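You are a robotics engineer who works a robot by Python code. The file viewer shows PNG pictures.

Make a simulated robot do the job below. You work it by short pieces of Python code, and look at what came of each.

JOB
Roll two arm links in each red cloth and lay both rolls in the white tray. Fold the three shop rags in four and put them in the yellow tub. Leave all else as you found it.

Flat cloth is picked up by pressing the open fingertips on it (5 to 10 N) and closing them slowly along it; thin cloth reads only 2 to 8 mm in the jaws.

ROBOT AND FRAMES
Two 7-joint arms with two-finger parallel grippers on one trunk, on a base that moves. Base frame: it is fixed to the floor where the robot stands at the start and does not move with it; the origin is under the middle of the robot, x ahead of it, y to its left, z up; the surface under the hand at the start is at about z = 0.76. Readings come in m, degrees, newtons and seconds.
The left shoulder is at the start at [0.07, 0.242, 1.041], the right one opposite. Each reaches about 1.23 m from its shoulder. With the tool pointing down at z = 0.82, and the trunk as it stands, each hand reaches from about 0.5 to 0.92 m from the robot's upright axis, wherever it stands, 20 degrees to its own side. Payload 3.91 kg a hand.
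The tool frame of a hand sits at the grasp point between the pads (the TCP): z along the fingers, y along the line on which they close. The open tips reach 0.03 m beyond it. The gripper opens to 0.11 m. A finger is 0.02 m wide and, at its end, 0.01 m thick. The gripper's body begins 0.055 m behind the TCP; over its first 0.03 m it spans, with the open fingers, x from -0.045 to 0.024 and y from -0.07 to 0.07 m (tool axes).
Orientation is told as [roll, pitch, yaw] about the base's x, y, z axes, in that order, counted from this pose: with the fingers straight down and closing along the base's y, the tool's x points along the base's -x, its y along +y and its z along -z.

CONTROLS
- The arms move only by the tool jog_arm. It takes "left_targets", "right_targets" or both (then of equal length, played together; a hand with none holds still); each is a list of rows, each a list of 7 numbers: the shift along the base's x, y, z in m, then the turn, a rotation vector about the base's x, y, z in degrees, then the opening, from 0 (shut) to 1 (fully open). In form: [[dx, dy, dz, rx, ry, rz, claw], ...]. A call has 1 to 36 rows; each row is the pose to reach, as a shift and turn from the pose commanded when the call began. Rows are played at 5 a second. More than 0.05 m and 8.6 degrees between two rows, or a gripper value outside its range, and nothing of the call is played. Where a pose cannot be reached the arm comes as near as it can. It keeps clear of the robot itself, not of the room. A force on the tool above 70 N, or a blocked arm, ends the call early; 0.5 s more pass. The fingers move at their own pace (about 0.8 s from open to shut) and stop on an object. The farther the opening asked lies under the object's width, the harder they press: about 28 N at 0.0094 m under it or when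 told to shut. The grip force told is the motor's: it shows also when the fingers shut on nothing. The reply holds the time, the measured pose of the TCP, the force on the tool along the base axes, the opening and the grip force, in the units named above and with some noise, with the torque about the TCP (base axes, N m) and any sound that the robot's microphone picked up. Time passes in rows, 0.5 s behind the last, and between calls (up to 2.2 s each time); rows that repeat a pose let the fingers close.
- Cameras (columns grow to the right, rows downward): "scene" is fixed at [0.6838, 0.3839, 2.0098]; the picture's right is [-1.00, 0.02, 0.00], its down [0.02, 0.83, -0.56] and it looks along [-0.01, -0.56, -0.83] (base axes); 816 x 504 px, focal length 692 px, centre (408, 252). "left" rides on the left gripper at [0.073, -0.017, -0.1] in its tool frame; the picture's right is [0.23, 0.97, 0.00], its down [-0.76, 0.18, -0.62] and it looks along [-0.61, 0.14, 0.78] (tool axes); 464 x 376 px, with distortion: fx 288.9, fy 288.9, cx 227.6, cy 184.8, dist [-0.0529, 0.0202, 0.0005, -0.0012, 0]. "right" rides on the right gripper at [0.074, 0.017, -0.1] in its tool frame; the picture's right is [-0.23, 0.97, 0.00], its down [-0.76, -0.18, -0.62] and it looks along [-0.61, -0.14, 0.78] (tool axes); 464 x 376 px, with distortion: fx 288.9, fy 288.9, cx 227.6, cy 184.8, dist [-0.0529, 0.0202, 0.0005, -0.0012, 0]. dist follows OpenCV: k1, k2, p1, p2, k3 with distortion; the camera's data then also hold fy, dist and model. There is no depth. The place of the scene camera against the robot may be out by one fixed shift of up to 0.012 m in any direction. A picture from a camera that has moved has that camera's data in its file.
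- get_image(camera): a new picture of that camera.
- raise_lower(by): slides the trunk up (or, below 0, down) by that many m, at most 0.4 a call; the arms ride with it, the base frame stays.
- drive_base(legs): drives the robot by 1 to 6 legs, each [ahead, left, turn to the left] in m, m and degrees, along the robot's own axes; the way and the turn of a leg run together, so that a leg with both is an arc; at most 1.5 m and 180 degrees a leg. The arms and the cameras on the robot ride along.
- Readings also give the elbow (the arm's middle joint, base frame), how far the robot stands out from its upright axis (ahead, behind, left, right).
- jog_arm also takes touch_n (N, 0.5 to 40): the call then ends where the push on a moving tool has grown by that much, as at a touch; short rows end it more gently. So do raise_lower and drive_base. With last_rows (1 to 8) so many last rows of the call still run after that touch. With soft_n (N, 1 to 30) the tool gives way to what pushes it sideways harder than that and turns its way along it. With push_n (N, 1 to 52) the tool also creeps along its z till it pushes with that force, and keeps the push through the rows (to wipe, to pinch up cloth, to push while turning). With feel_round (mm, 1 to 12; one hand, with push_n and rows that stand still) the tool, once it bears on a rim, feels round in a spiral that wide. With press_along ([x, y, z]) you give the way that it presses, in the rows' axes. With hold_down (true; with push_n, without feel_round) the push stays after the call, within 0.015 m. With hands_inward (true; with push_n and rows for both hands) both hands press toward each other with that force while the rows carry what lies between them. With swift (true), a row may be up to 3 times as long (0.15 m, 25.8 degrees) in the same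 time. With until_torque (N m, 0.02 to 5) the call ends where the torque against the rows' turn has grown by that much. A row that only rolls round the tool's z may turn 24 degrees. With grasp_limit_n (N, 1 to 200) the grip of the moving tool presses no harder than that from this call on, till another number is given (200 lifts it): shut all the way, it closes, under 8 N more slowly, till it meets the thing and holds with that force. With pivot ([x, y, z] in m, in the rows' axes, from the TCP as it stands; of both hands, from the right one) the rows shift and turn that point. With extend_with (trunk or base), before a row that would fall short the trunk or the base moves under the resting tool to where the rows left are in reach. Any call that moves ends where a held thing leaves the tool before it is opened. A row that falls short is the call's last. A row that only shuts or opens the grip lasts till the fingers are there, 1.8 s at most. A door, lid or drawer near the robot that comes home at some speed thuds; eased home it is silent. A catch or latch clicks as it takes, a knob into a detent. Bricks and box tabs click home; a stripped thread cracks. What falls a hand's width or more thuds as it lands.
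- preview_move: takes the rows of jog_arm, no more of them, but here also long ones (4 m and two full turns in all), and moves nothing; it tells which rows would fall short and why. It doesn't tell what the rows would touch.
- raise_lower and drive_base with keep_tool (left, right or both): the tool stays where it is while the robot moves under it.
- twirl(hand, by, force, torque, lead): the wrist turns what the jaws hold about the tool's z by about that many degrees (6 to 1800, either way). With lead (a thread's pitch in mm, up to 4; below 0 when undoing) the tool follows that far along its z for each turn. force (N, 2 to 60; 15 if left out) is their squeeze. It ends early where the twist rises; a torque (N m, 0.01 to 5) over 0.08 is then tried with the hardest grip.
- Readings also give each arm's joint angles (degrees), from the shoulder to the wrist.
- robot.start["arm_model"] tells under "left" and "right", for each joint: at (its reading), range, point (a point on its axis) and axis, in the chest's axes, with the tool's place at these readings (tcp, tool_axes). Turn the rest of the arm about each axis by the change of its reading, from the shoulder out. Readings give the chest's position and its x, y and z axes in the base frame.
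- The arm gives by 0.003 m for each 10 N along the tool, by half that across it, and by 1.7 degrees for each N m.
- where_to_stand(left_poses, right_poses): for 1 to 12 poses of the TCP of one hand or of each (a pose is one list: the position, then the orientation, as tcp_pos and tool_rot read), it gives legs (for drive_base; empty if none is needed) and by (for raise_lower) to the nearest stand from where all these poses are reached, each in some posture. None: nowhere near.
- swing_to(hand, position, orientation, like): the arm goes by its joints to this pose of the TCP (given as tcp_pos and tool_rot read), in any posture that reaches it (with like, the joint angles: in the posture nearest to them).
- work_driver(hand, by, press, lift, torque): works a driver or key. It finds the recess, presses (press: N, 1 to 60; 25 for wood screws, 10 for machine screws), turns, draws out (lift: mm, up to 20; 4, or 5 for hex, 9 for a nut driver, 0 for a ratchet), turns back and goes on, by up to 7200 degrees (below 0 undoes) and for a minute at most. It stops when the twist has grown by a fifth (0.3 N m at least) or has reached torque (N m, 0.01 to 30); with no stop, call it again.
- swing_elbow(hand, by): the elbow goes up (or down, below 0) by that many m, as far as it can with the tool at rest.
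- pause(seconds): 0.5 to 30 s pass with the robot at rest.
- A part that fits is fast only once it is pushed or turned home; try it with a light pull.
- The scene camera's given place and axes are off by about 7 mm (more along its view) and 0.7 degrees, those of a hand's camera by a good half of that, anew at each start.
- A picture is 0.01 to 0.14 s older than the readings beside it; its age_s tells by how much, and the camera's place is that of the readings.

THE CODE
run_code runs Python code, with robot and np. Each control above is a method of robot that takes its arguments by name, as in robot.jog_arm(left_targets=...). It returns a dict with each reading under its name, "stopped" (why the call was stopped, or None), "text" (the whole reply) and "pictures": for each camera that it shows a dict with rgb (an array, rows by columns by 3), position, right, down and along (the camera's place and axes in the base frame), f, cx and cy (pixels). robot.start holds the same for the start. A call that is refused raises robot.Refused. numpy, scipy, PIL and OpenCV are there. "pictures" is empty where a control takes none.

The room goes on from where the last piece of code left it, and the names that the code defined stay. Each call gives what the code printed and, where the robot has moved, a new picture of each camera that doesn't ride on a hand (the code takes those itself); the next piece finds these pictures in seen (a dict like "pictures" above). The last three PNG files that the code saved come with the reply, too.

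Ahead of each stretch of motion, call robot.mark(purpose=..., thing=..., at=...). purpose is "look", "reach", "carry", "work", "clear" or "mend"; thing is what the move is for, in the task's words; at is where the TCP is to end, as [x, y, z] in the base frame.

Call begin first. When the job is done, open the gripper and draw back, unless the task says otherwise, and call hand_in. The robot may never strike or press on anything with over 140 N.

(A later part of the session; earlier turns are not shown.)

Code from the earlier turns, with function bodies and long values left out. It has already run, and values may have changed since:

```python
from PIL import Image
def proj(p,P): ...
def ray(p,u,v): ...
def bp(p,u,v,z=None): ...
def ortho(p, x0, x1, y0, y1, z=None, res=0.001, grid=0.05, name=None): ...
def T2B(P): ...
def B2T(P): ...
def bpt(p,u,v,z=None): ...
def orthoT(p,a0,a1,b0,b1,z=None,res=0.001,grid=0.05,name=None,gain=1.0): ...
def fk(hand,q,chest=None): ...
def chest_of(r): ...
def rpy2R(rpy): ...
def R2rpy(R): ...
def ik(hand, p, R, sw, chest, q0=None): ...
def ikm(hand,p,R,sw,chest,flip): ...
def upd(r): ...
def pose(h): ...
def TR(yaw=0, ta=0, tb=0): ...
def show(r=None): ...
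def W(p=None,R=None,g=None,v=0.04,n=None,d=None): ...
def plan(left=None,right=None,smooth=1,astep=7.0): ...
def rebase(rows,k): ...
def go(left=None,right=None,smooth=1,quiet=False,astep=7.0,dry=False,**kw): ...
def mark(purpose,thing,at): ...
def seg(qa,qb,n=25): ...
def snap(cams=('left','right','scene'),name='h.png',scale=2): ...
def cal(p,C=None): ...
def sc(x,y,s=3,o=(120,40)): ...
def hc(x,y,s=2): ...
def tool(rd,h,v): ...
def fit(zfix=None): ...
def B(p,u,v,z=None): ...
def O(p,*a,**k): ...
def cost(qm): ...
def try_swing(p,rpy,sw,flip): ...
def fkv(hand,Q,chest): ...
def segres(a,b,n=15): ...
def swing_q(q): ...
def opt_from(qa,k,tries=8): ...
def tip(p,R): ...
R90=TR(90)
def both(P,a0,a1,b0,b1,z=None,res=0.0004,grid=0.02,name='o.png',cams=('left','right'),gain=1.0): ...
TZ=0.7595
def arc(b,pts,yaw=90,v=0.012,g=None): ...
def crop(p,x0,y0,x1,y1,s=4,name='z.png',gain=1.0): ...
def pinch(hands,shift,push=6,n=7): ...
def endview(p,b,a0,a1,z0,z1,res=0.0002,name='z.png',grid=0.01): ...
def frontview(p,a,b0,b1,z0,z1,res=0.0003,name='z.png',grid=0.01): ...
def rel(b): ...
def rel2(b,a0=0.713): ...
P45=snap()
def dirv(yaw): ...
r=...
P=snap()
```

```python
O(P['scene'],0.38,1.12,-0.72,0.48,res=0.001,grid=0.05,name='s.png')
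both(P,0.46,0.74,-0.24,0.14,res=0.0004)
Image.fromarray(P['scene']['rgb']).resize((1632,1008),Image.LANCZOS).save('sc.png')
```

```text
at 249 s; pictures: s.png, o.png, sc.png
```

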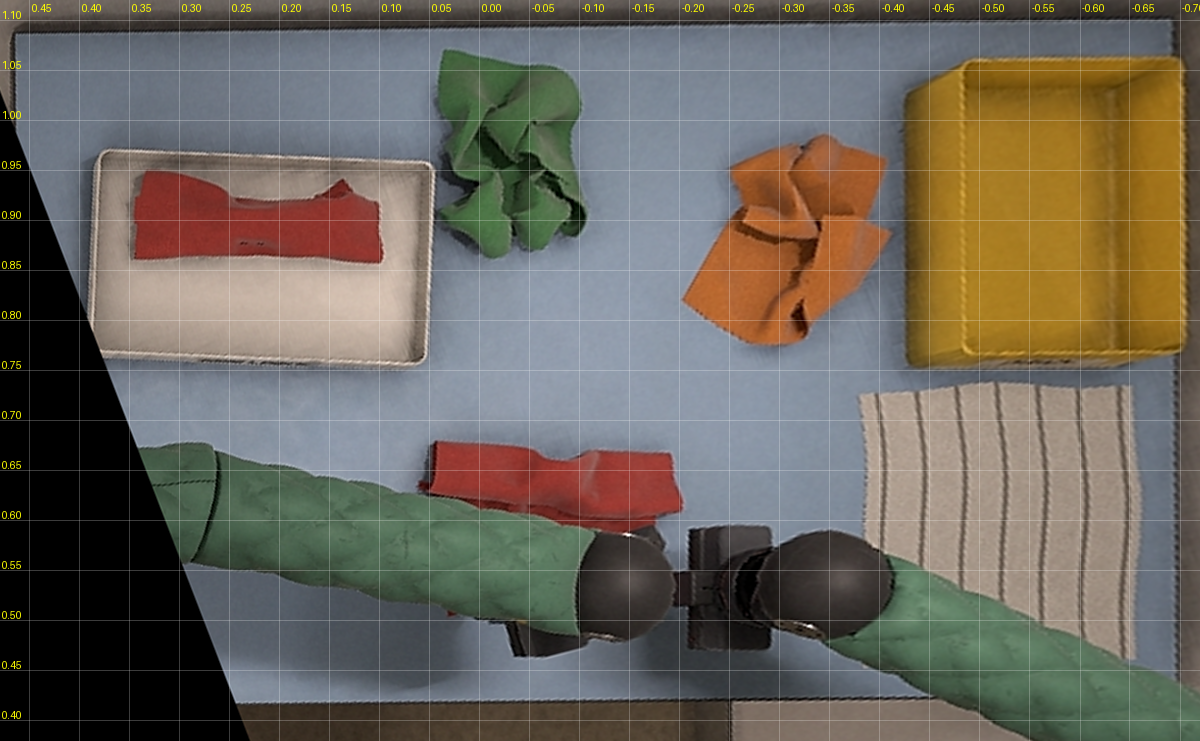

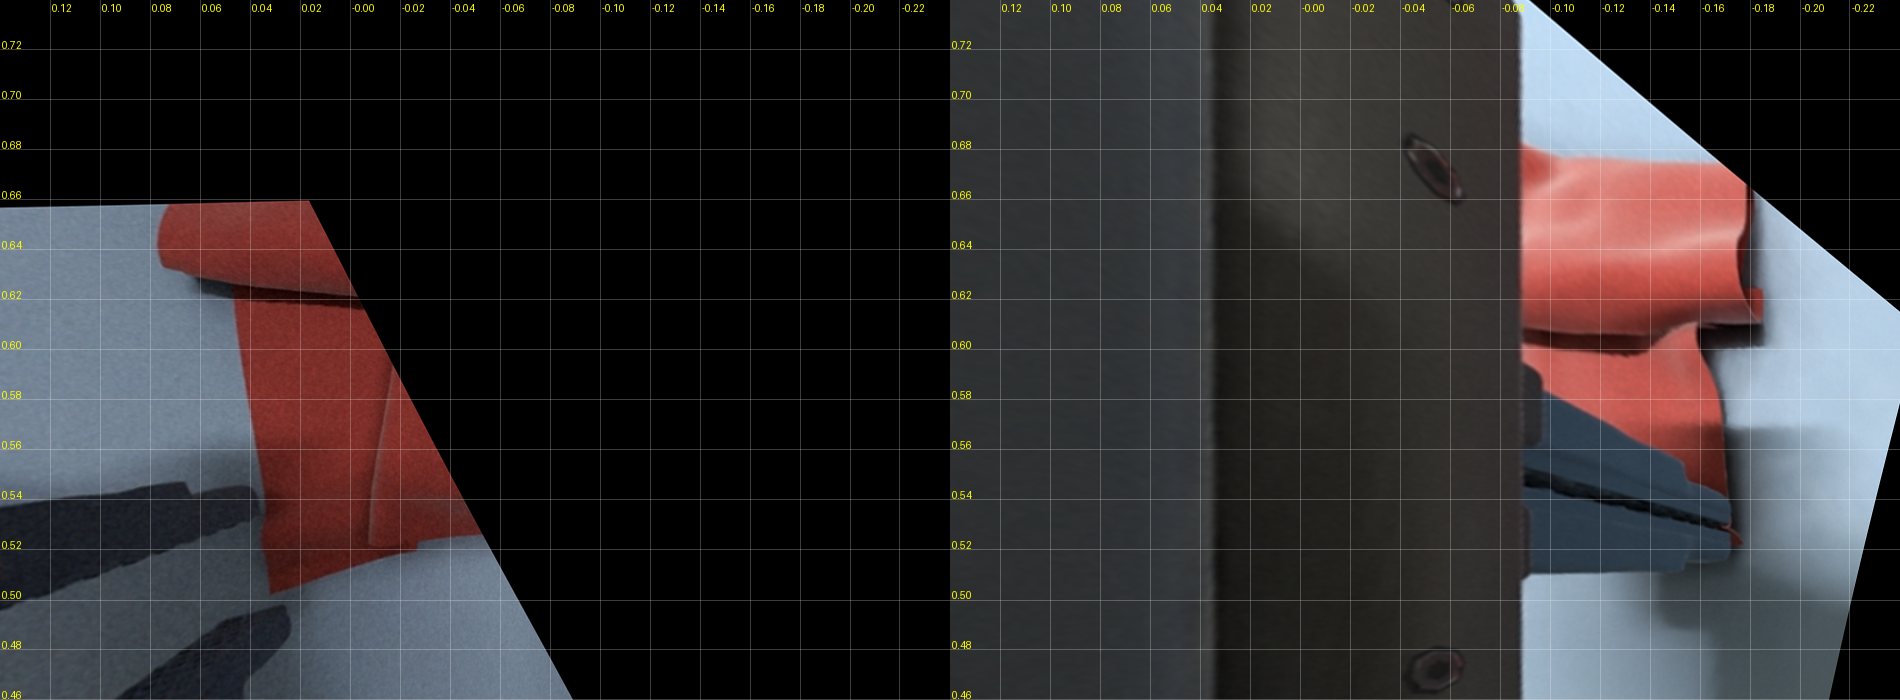

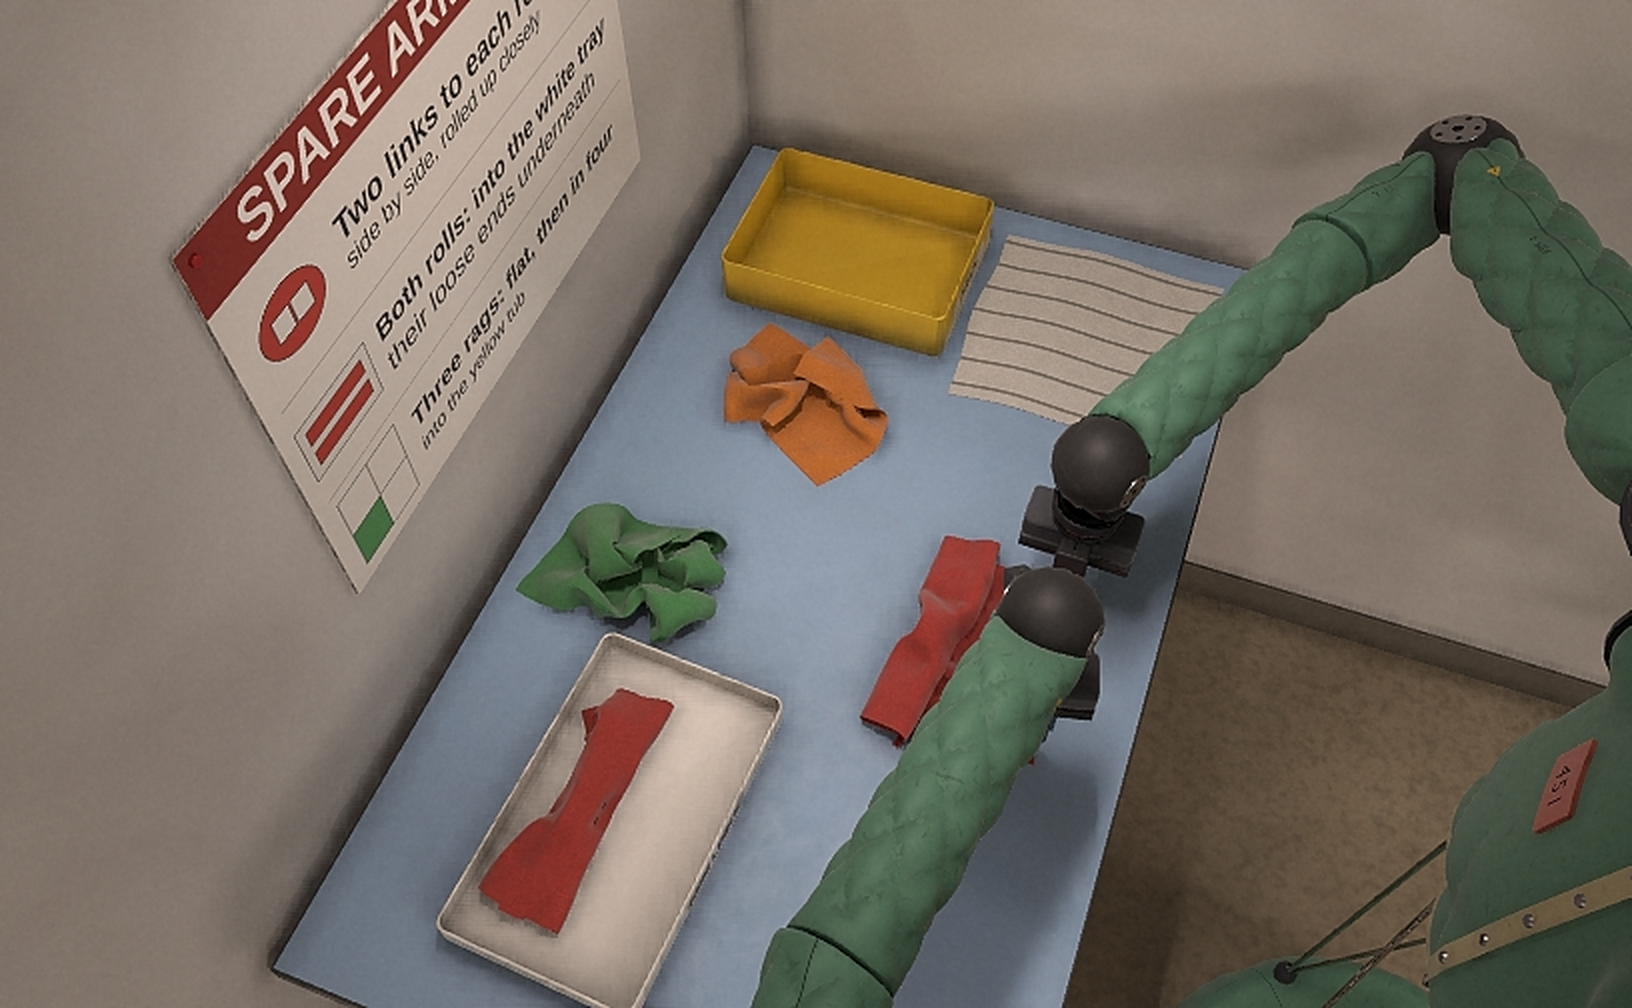

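```python
mark('mend','red cloth 2: loose end, left corner',[0.524,0.022,0.7932])
go(left=[W([0.524,0.022,0.7932],v=0.015)],quiet=True)
pinch(('left',),0.008*dirv(105),n=6)
P=snap()
```

```text
t 252.6 stopped: None | sound: []
  L [0.5316, 0.0234, 0.7921] rpy [  0.4  -0.1 105. ] F [-1.2  0.1  5.2] w 0.002 gf 27.7 el [0.57 0.52 1.04] q [  73   20  -97  117 -110   86   24]
  R [0.5269, -0.1684, 0.8024] rpy [-0.1  0.2 89.9] F [0.5 0.1 0.5] w 0.0017 gf 28.2 el [ 0.27 -0.6   1.06] q [ 54  67 -76 132  67 -85 -26]
at 253 s; pictures: scene, h.png
```

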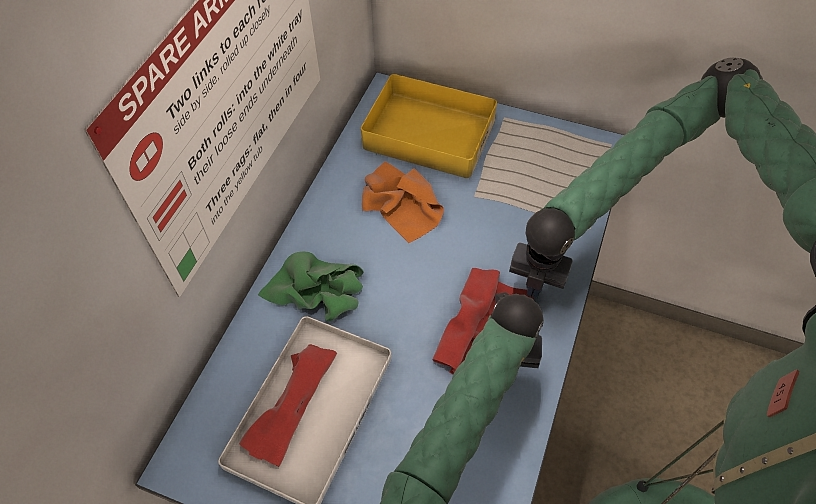

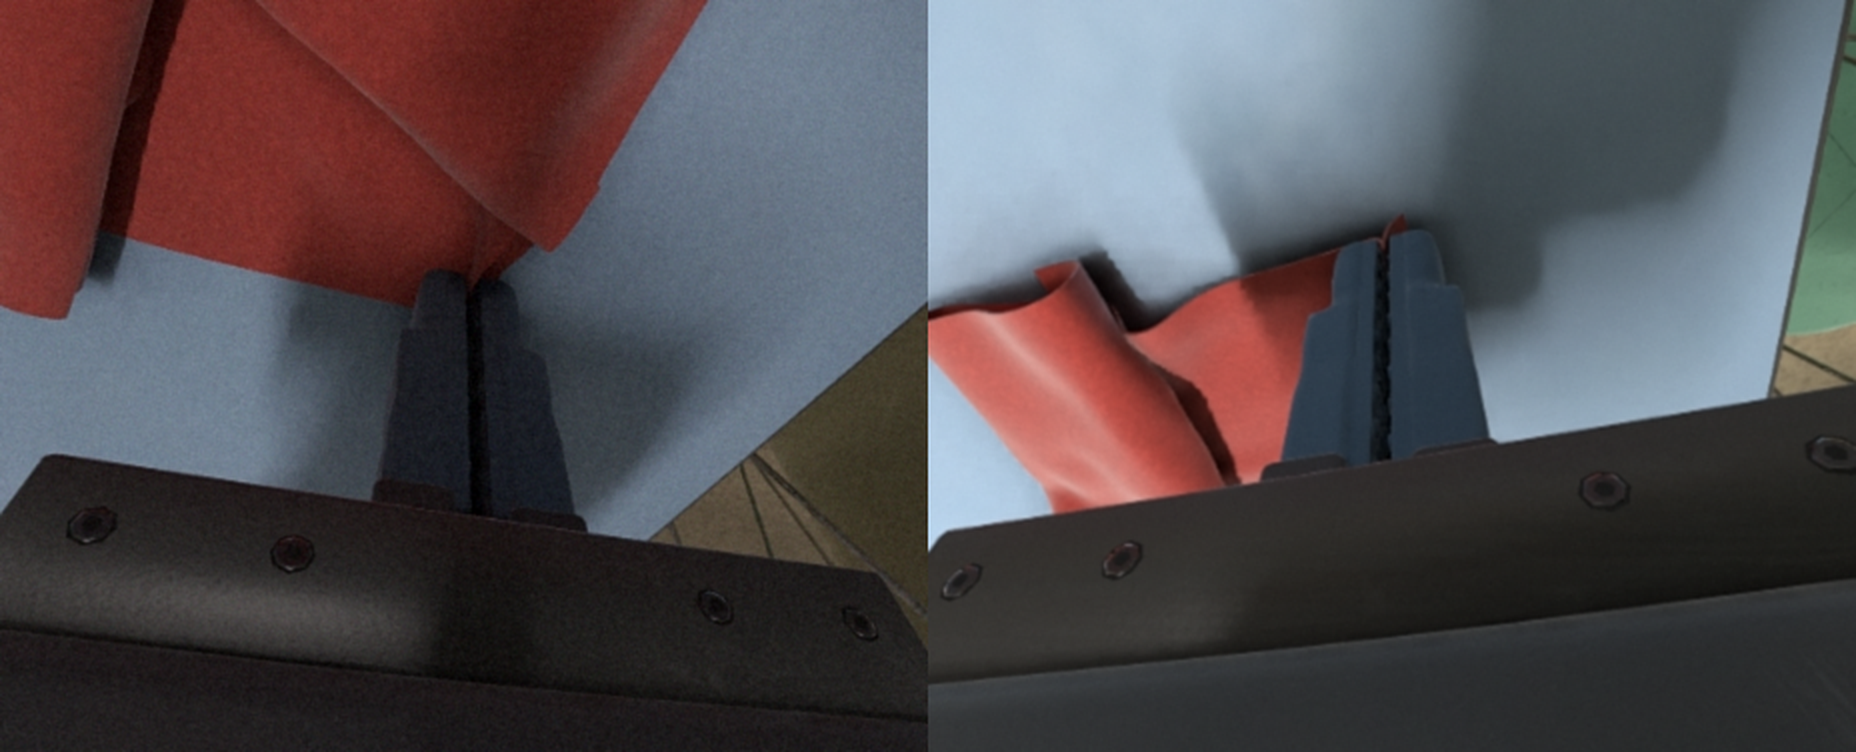

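```python
mark('mend','red cloth 2: pull the pleat out of the loose end',[0.533,0.068,0.805])
go(left=[W([0.531,0.03,0.803],TR(100),v=0.01),W([0.533,0.068,0.805],R90,v=0.012)])
P=snap()
both(P,0.46,0.74,-0.24,0.14,res=0.0004)
O(P['scene'],0.42,0.80,-0.30,0.20,res=0.0005,grid=0.02,name='s.png')
```

```text
t 254.3 stopped: None | sound: []
  L [0.5329, 0.0681, 0.8029] rpy [ 0.   0.2 90.2] F [-0.2 -1.1 -0.2] w 0.002 gf 28.0 el [0.56 0.57 1.06] q [  76   25  -99  121 -109   84    8]
  R [0.5268, -0.1681, 0.8026] rpy [-0.1  0.1 89.9] F [0.5 1.2 0.5] w 0.0017 gf 27.9 el [ 0.27 -0.6   1.06] q [ 54  67 -76 132  67 -85 -26]
at 255 s; pictures: scene, h.png, o.png, s.png
```

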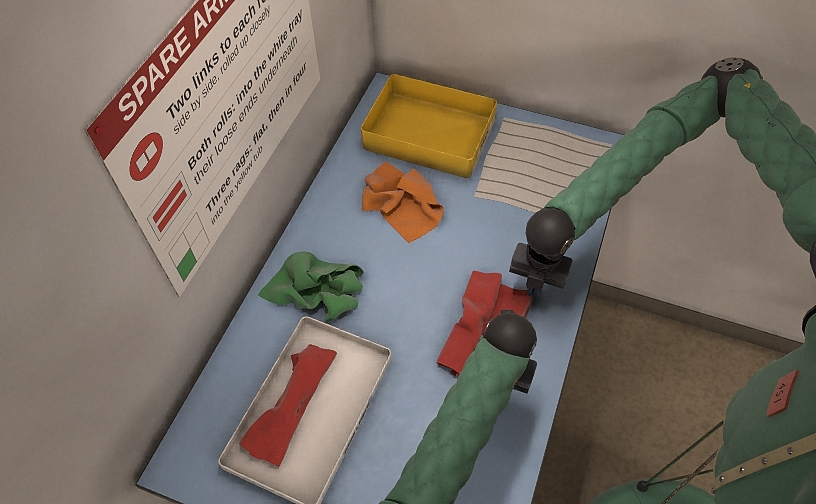

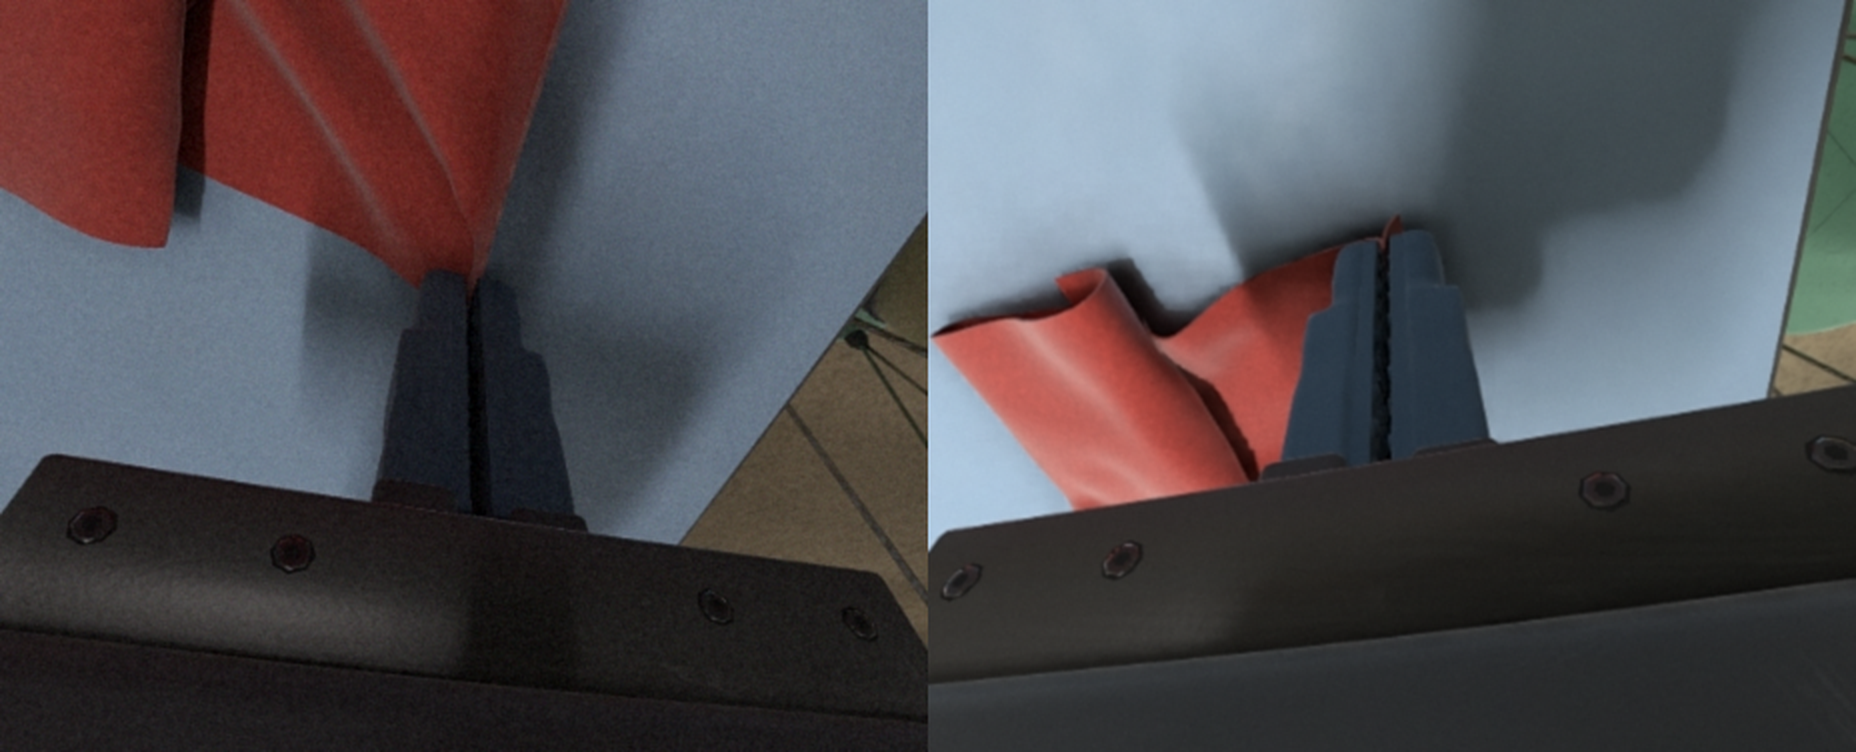

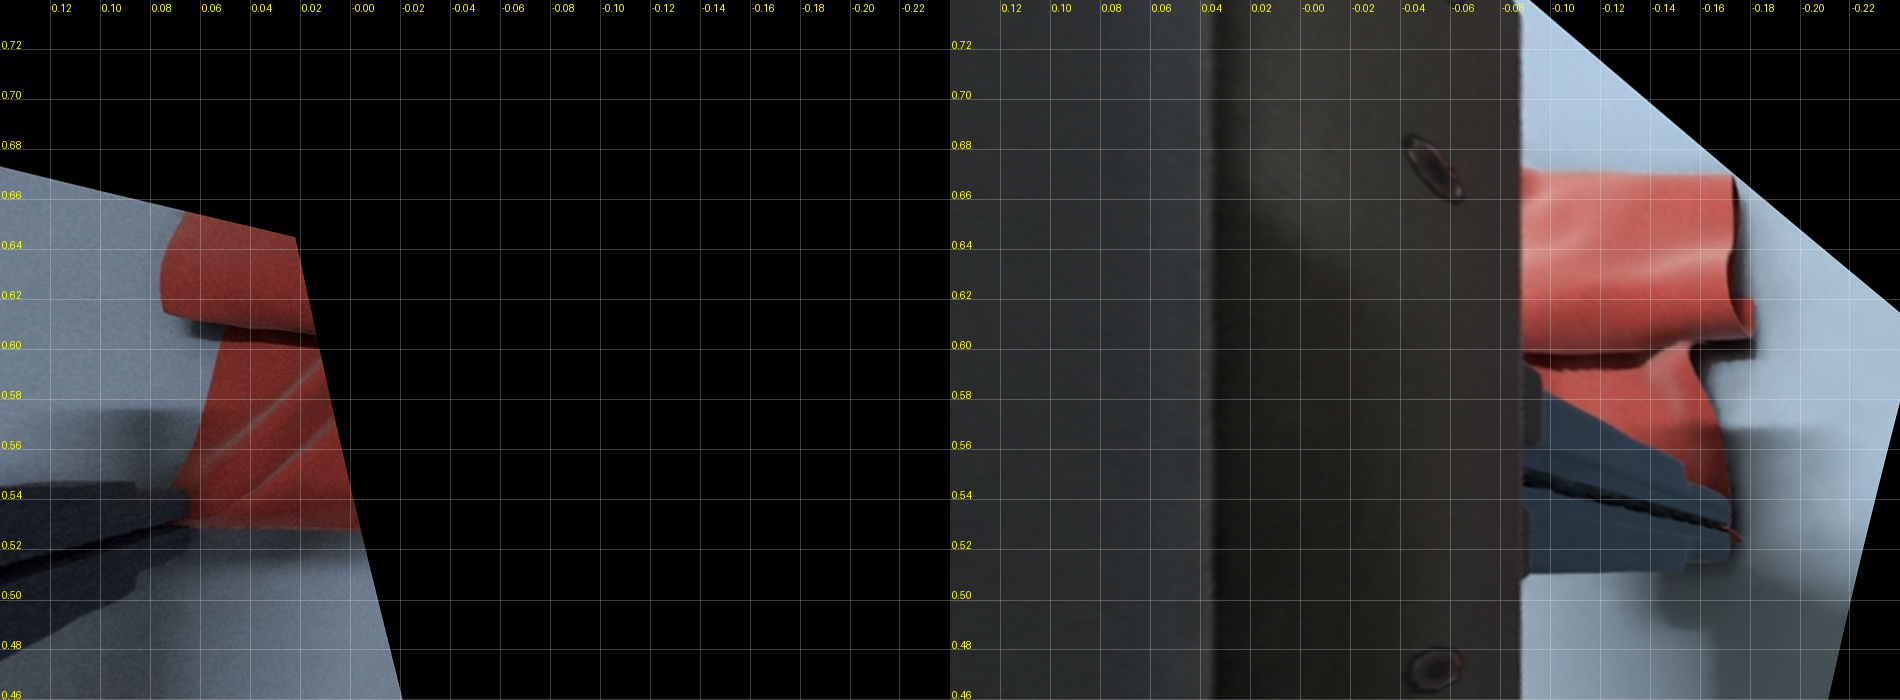

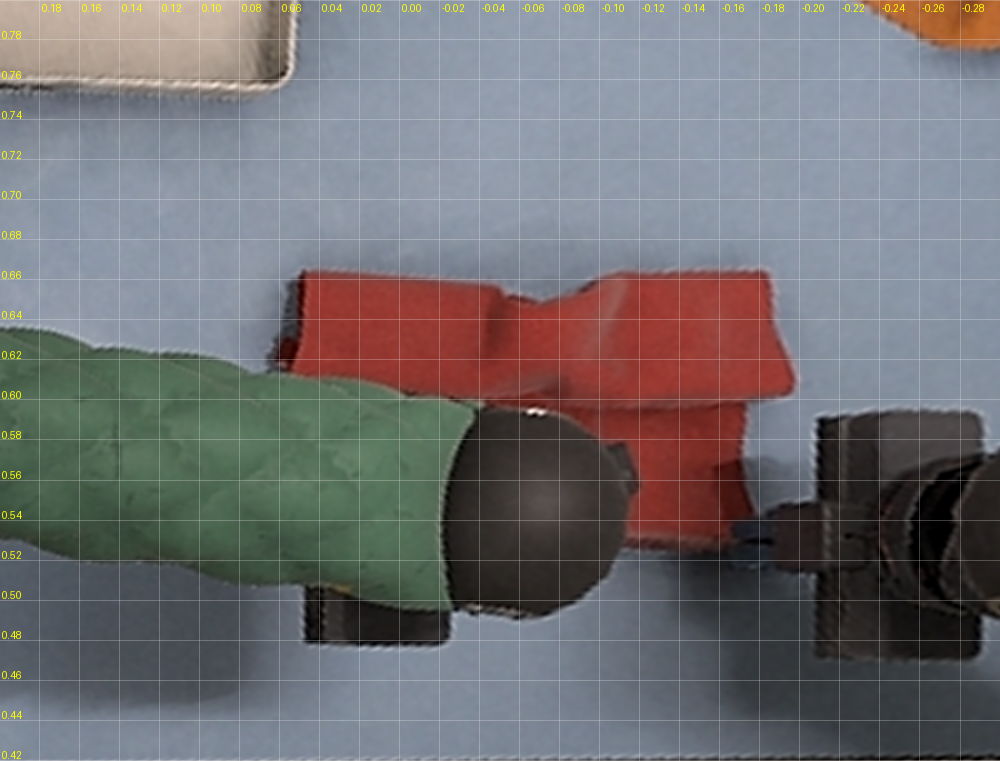

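```python
pts=[(0.537,0.034,4),(0.556,0.060,6),(0.585,0.077,4),(0.612,0.080,-2),(0.638,0.070,-10),(0.656,0.052,-16),(0.664,0.032,-20)]
mark('work','red cloth 2: wrap the loose end over the links',[0.675,0.068,0.82])
go(left=arc(0.068,pts,v=0.014),right=arc(-0.168,pts,v=0.014))
P=snap()
both(P,0.54,0.78,-0.24,0.14,z=TZ+0.02,res=0.0004)
O(P['scene'],0.48,0.80,-0.30,0.20,z=TZ+0.02,res=0.0005,grid=0.02,name='s.png')
```

```text
t 259.0 stopped: None | sound: []
  L [0.6747, 0.0679, 0.8196] rpy [19.4  0.1 90.1] F [-0.2 -0.6  0.5] w 0.002 gf 28.1 el [0.57 0.54 1.06] q [ 76  22 -92  96 -86  89 -15]
  R [0.6745, -0.1675, 0.8194] rpy [20.   0.  90.1] F [0.6 0.4 0.4] w 0.0017 gf 28.0 el [ 0.38 -0.52  1.04] q [  62   54  -74  106   88 -100  -39]
at 259 s; pictures: scene, h.png, o.png, s.png
```

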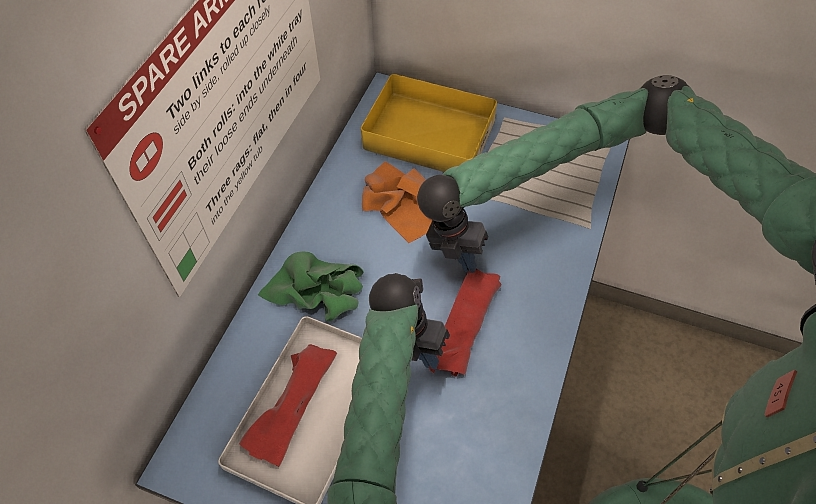

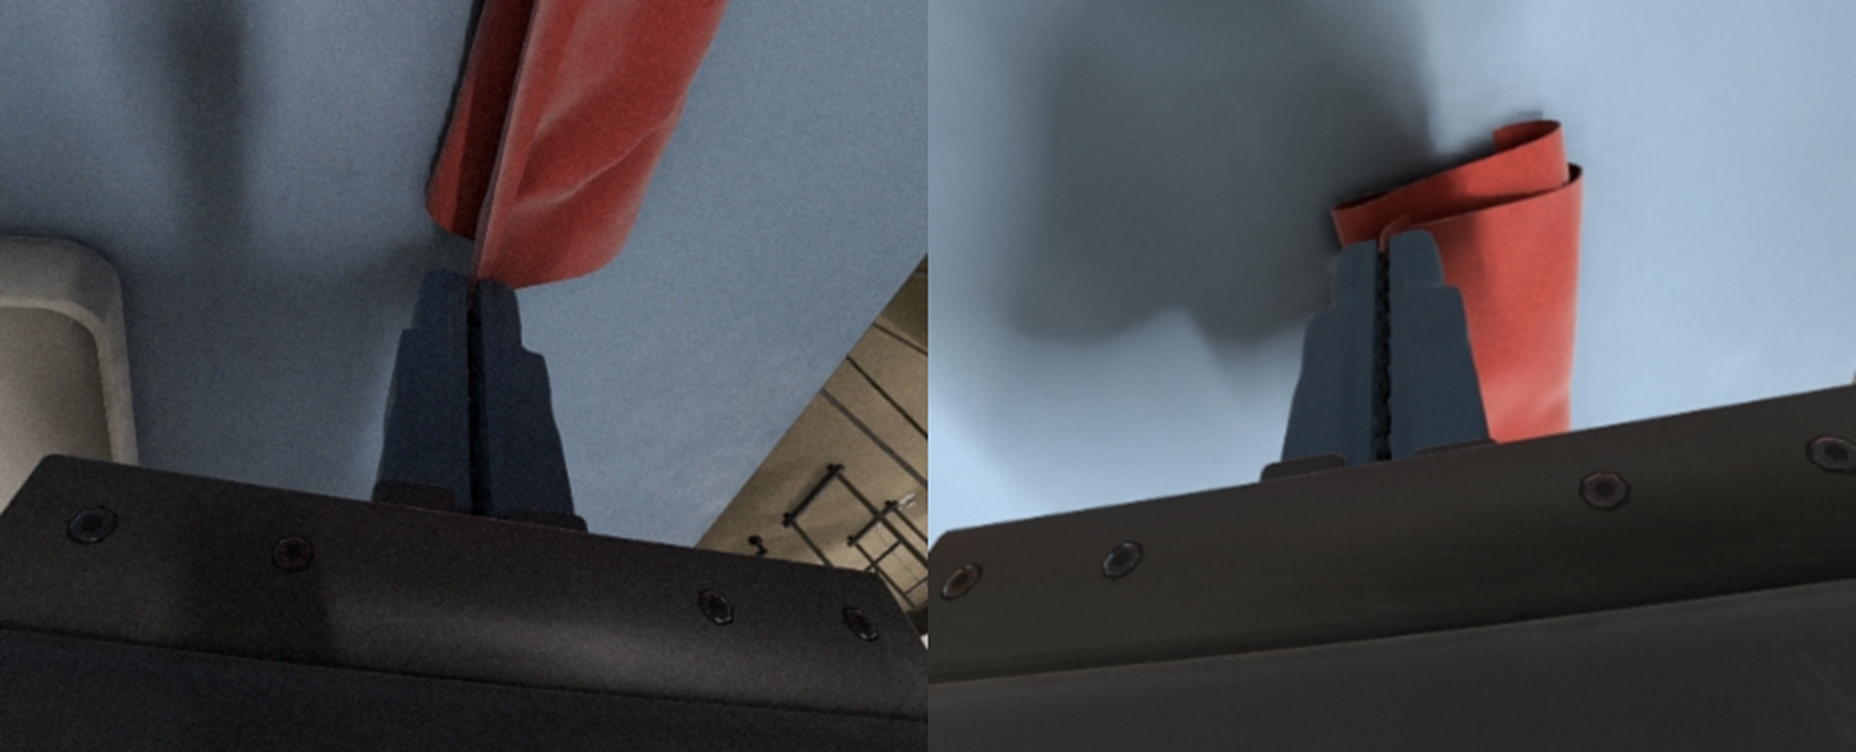

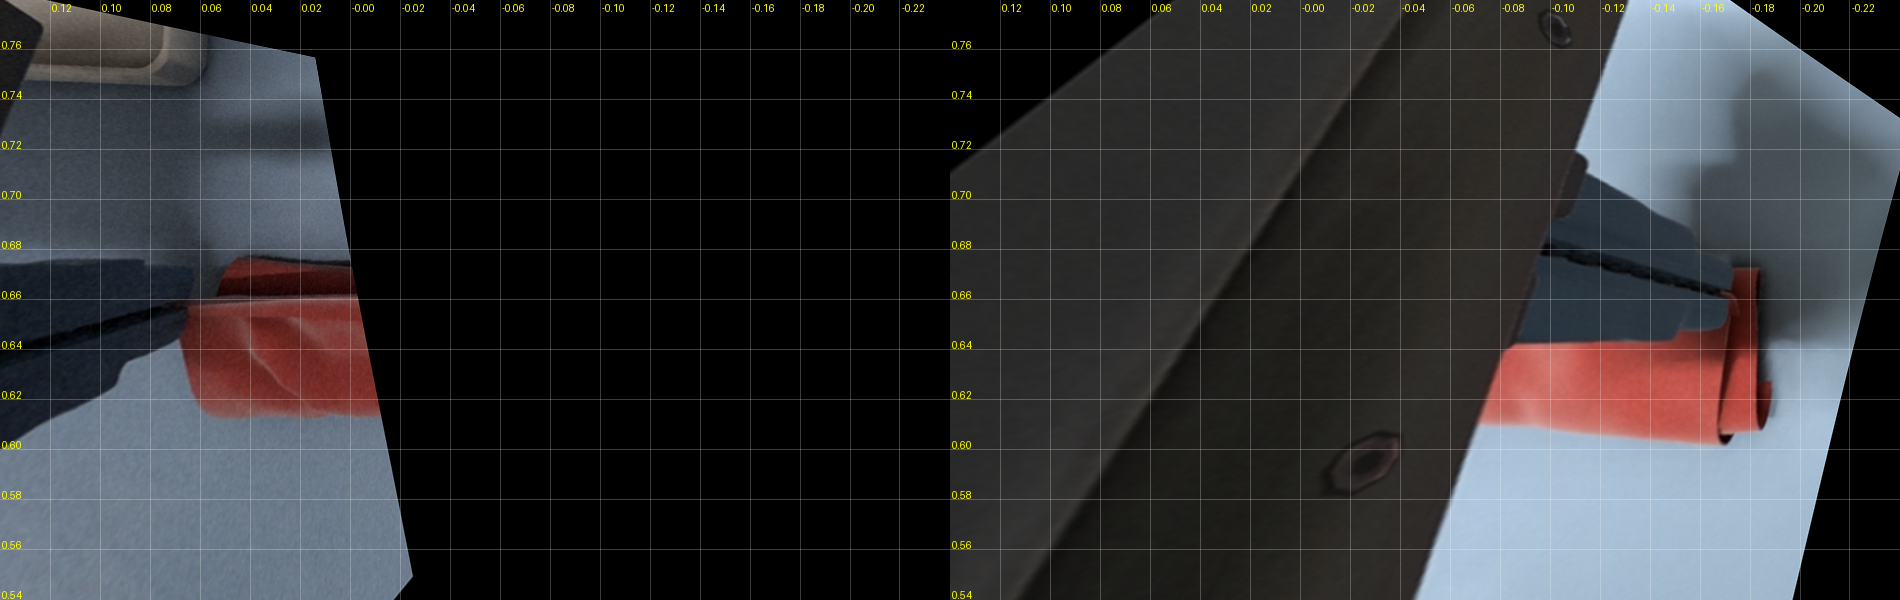

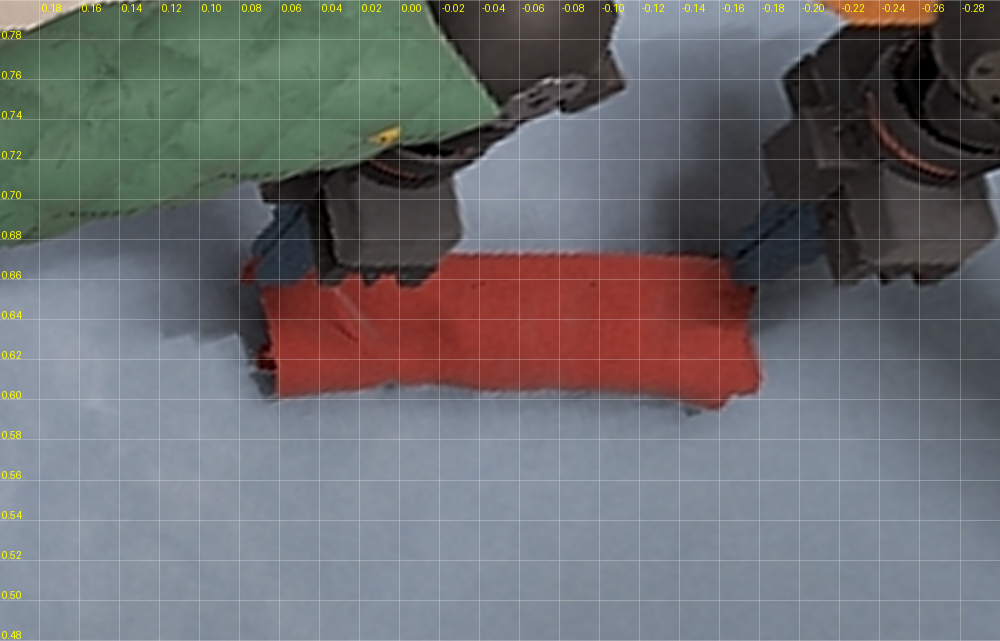

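```python
P0=P
pts=[(0.674,0.026,-24),(0.684,0.020,-28)]
mark('work','red cloth 2: draw the wrap tight',[0.698,0.068,0.806])
go(left=arc(0.068,pts,v=0.006),right=arc(-0.168,pts,v=0.006))
P=snap()
both(P,0.54,0.78,-0.24,0.14,z=TZ+0.02,res=0.0004)
O(P['scene'],0.48,0.80,-0.30,0.20,z=TZ+0.02,res=0.0005,grid=0.02,name='s.png')
```

```text
t 261.0 stopped: None | sound: []
  L [0.6977, 0.0681, 0.8061] rpy [28.1 -0.1 89.9] F [-0.4 -1.2  0.5] w 0.002 gf 28.0 el [0.57 0.52 1.05] q [ 74  20 -91  88 -79  93 -21]
  R [0.6983, -0.168, 0.8062] rpy [27.9  0.1 89.9] F [0.7 0.9 0.1] w 0.0017 gf 27.6 el [ 0.41 -0.5   1.03] q [  62   50  -74   98   92 -105  -42]
at 261 s; pictures: scene, h.png, o.png, s.png
```

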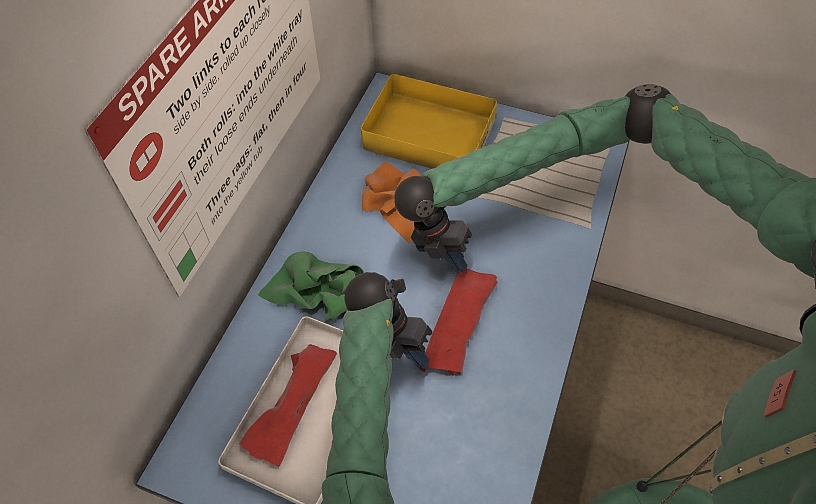

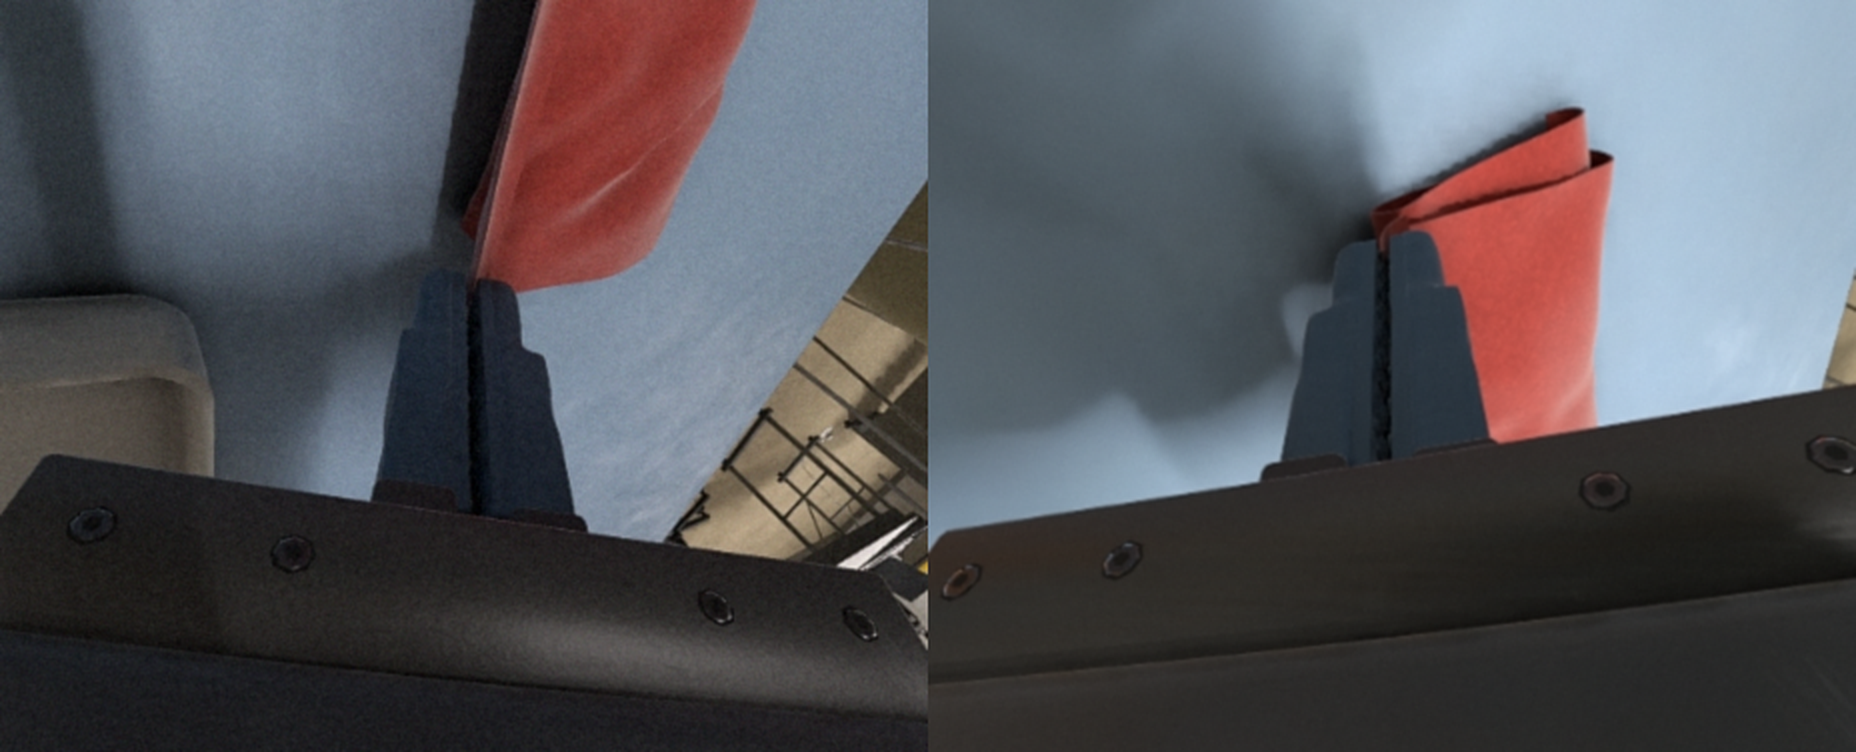

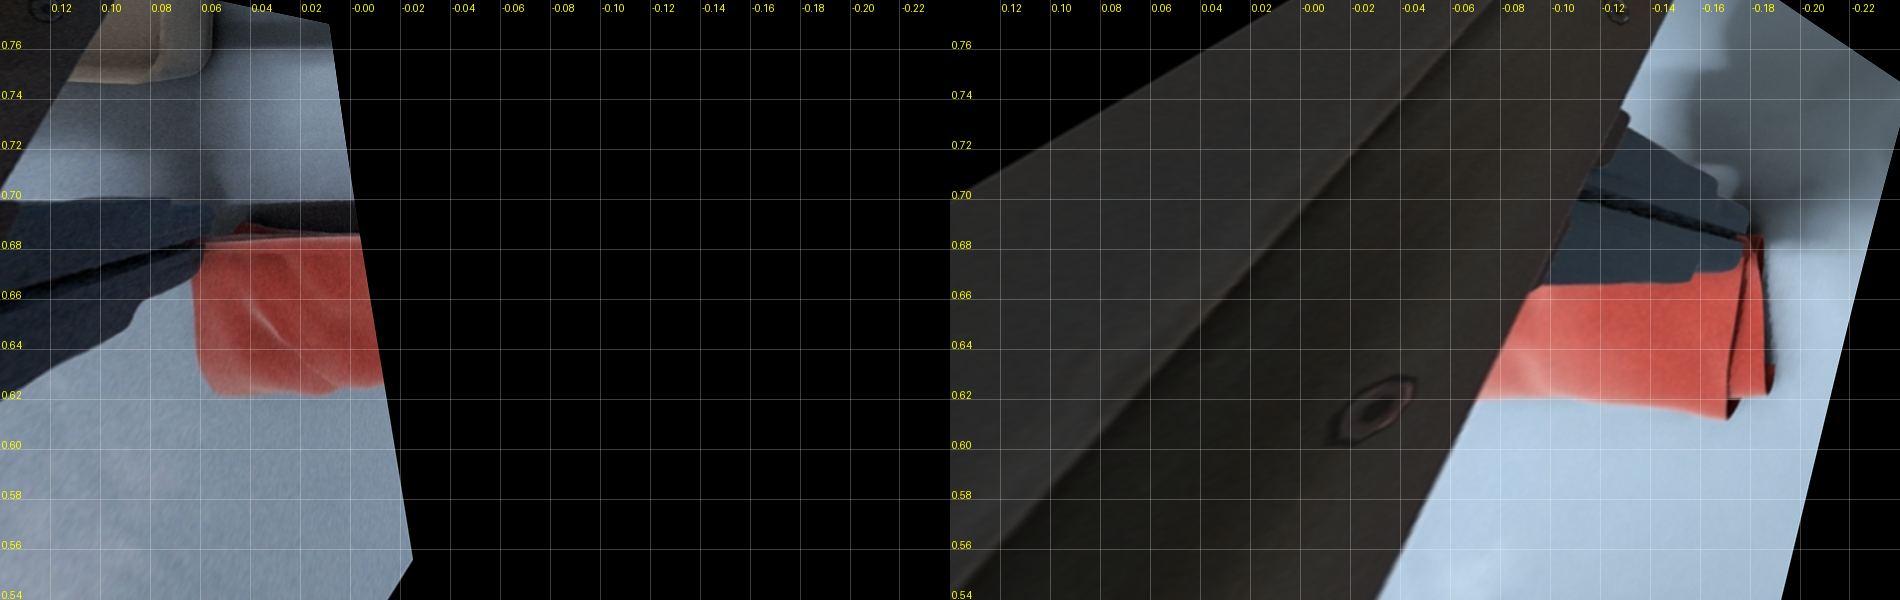

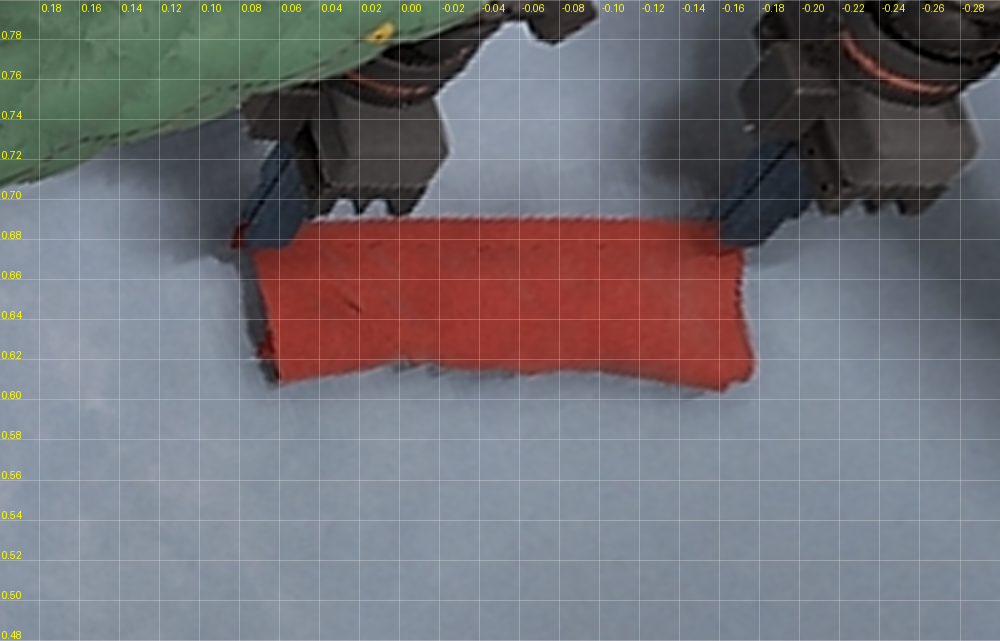

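```python
a=P0['scene']['rgb'][255:390,415:520]; b=P['scene']['rgb'][255:390,415:520]
im=np.hstack([a,b]); Image.fromarray(np.clip(im*1.3,0,255).astype(np.uint8)).resize((im.shape[1]*8,im.shape[0]*8),Image.BICUBIC).save('z.png')
a=P0['right']['rgb'][40:240,180:350]; b=P['right']['rgb'][40:240,180:350]
im=np.hstack([a,b]); Image.fromarray(im).resize((im.shape[1]*5,im.shape[0]*5),Image.BICUBIC).save('z2.png')
```

```text
at 261 s; pictures: z.png, z2.png
```

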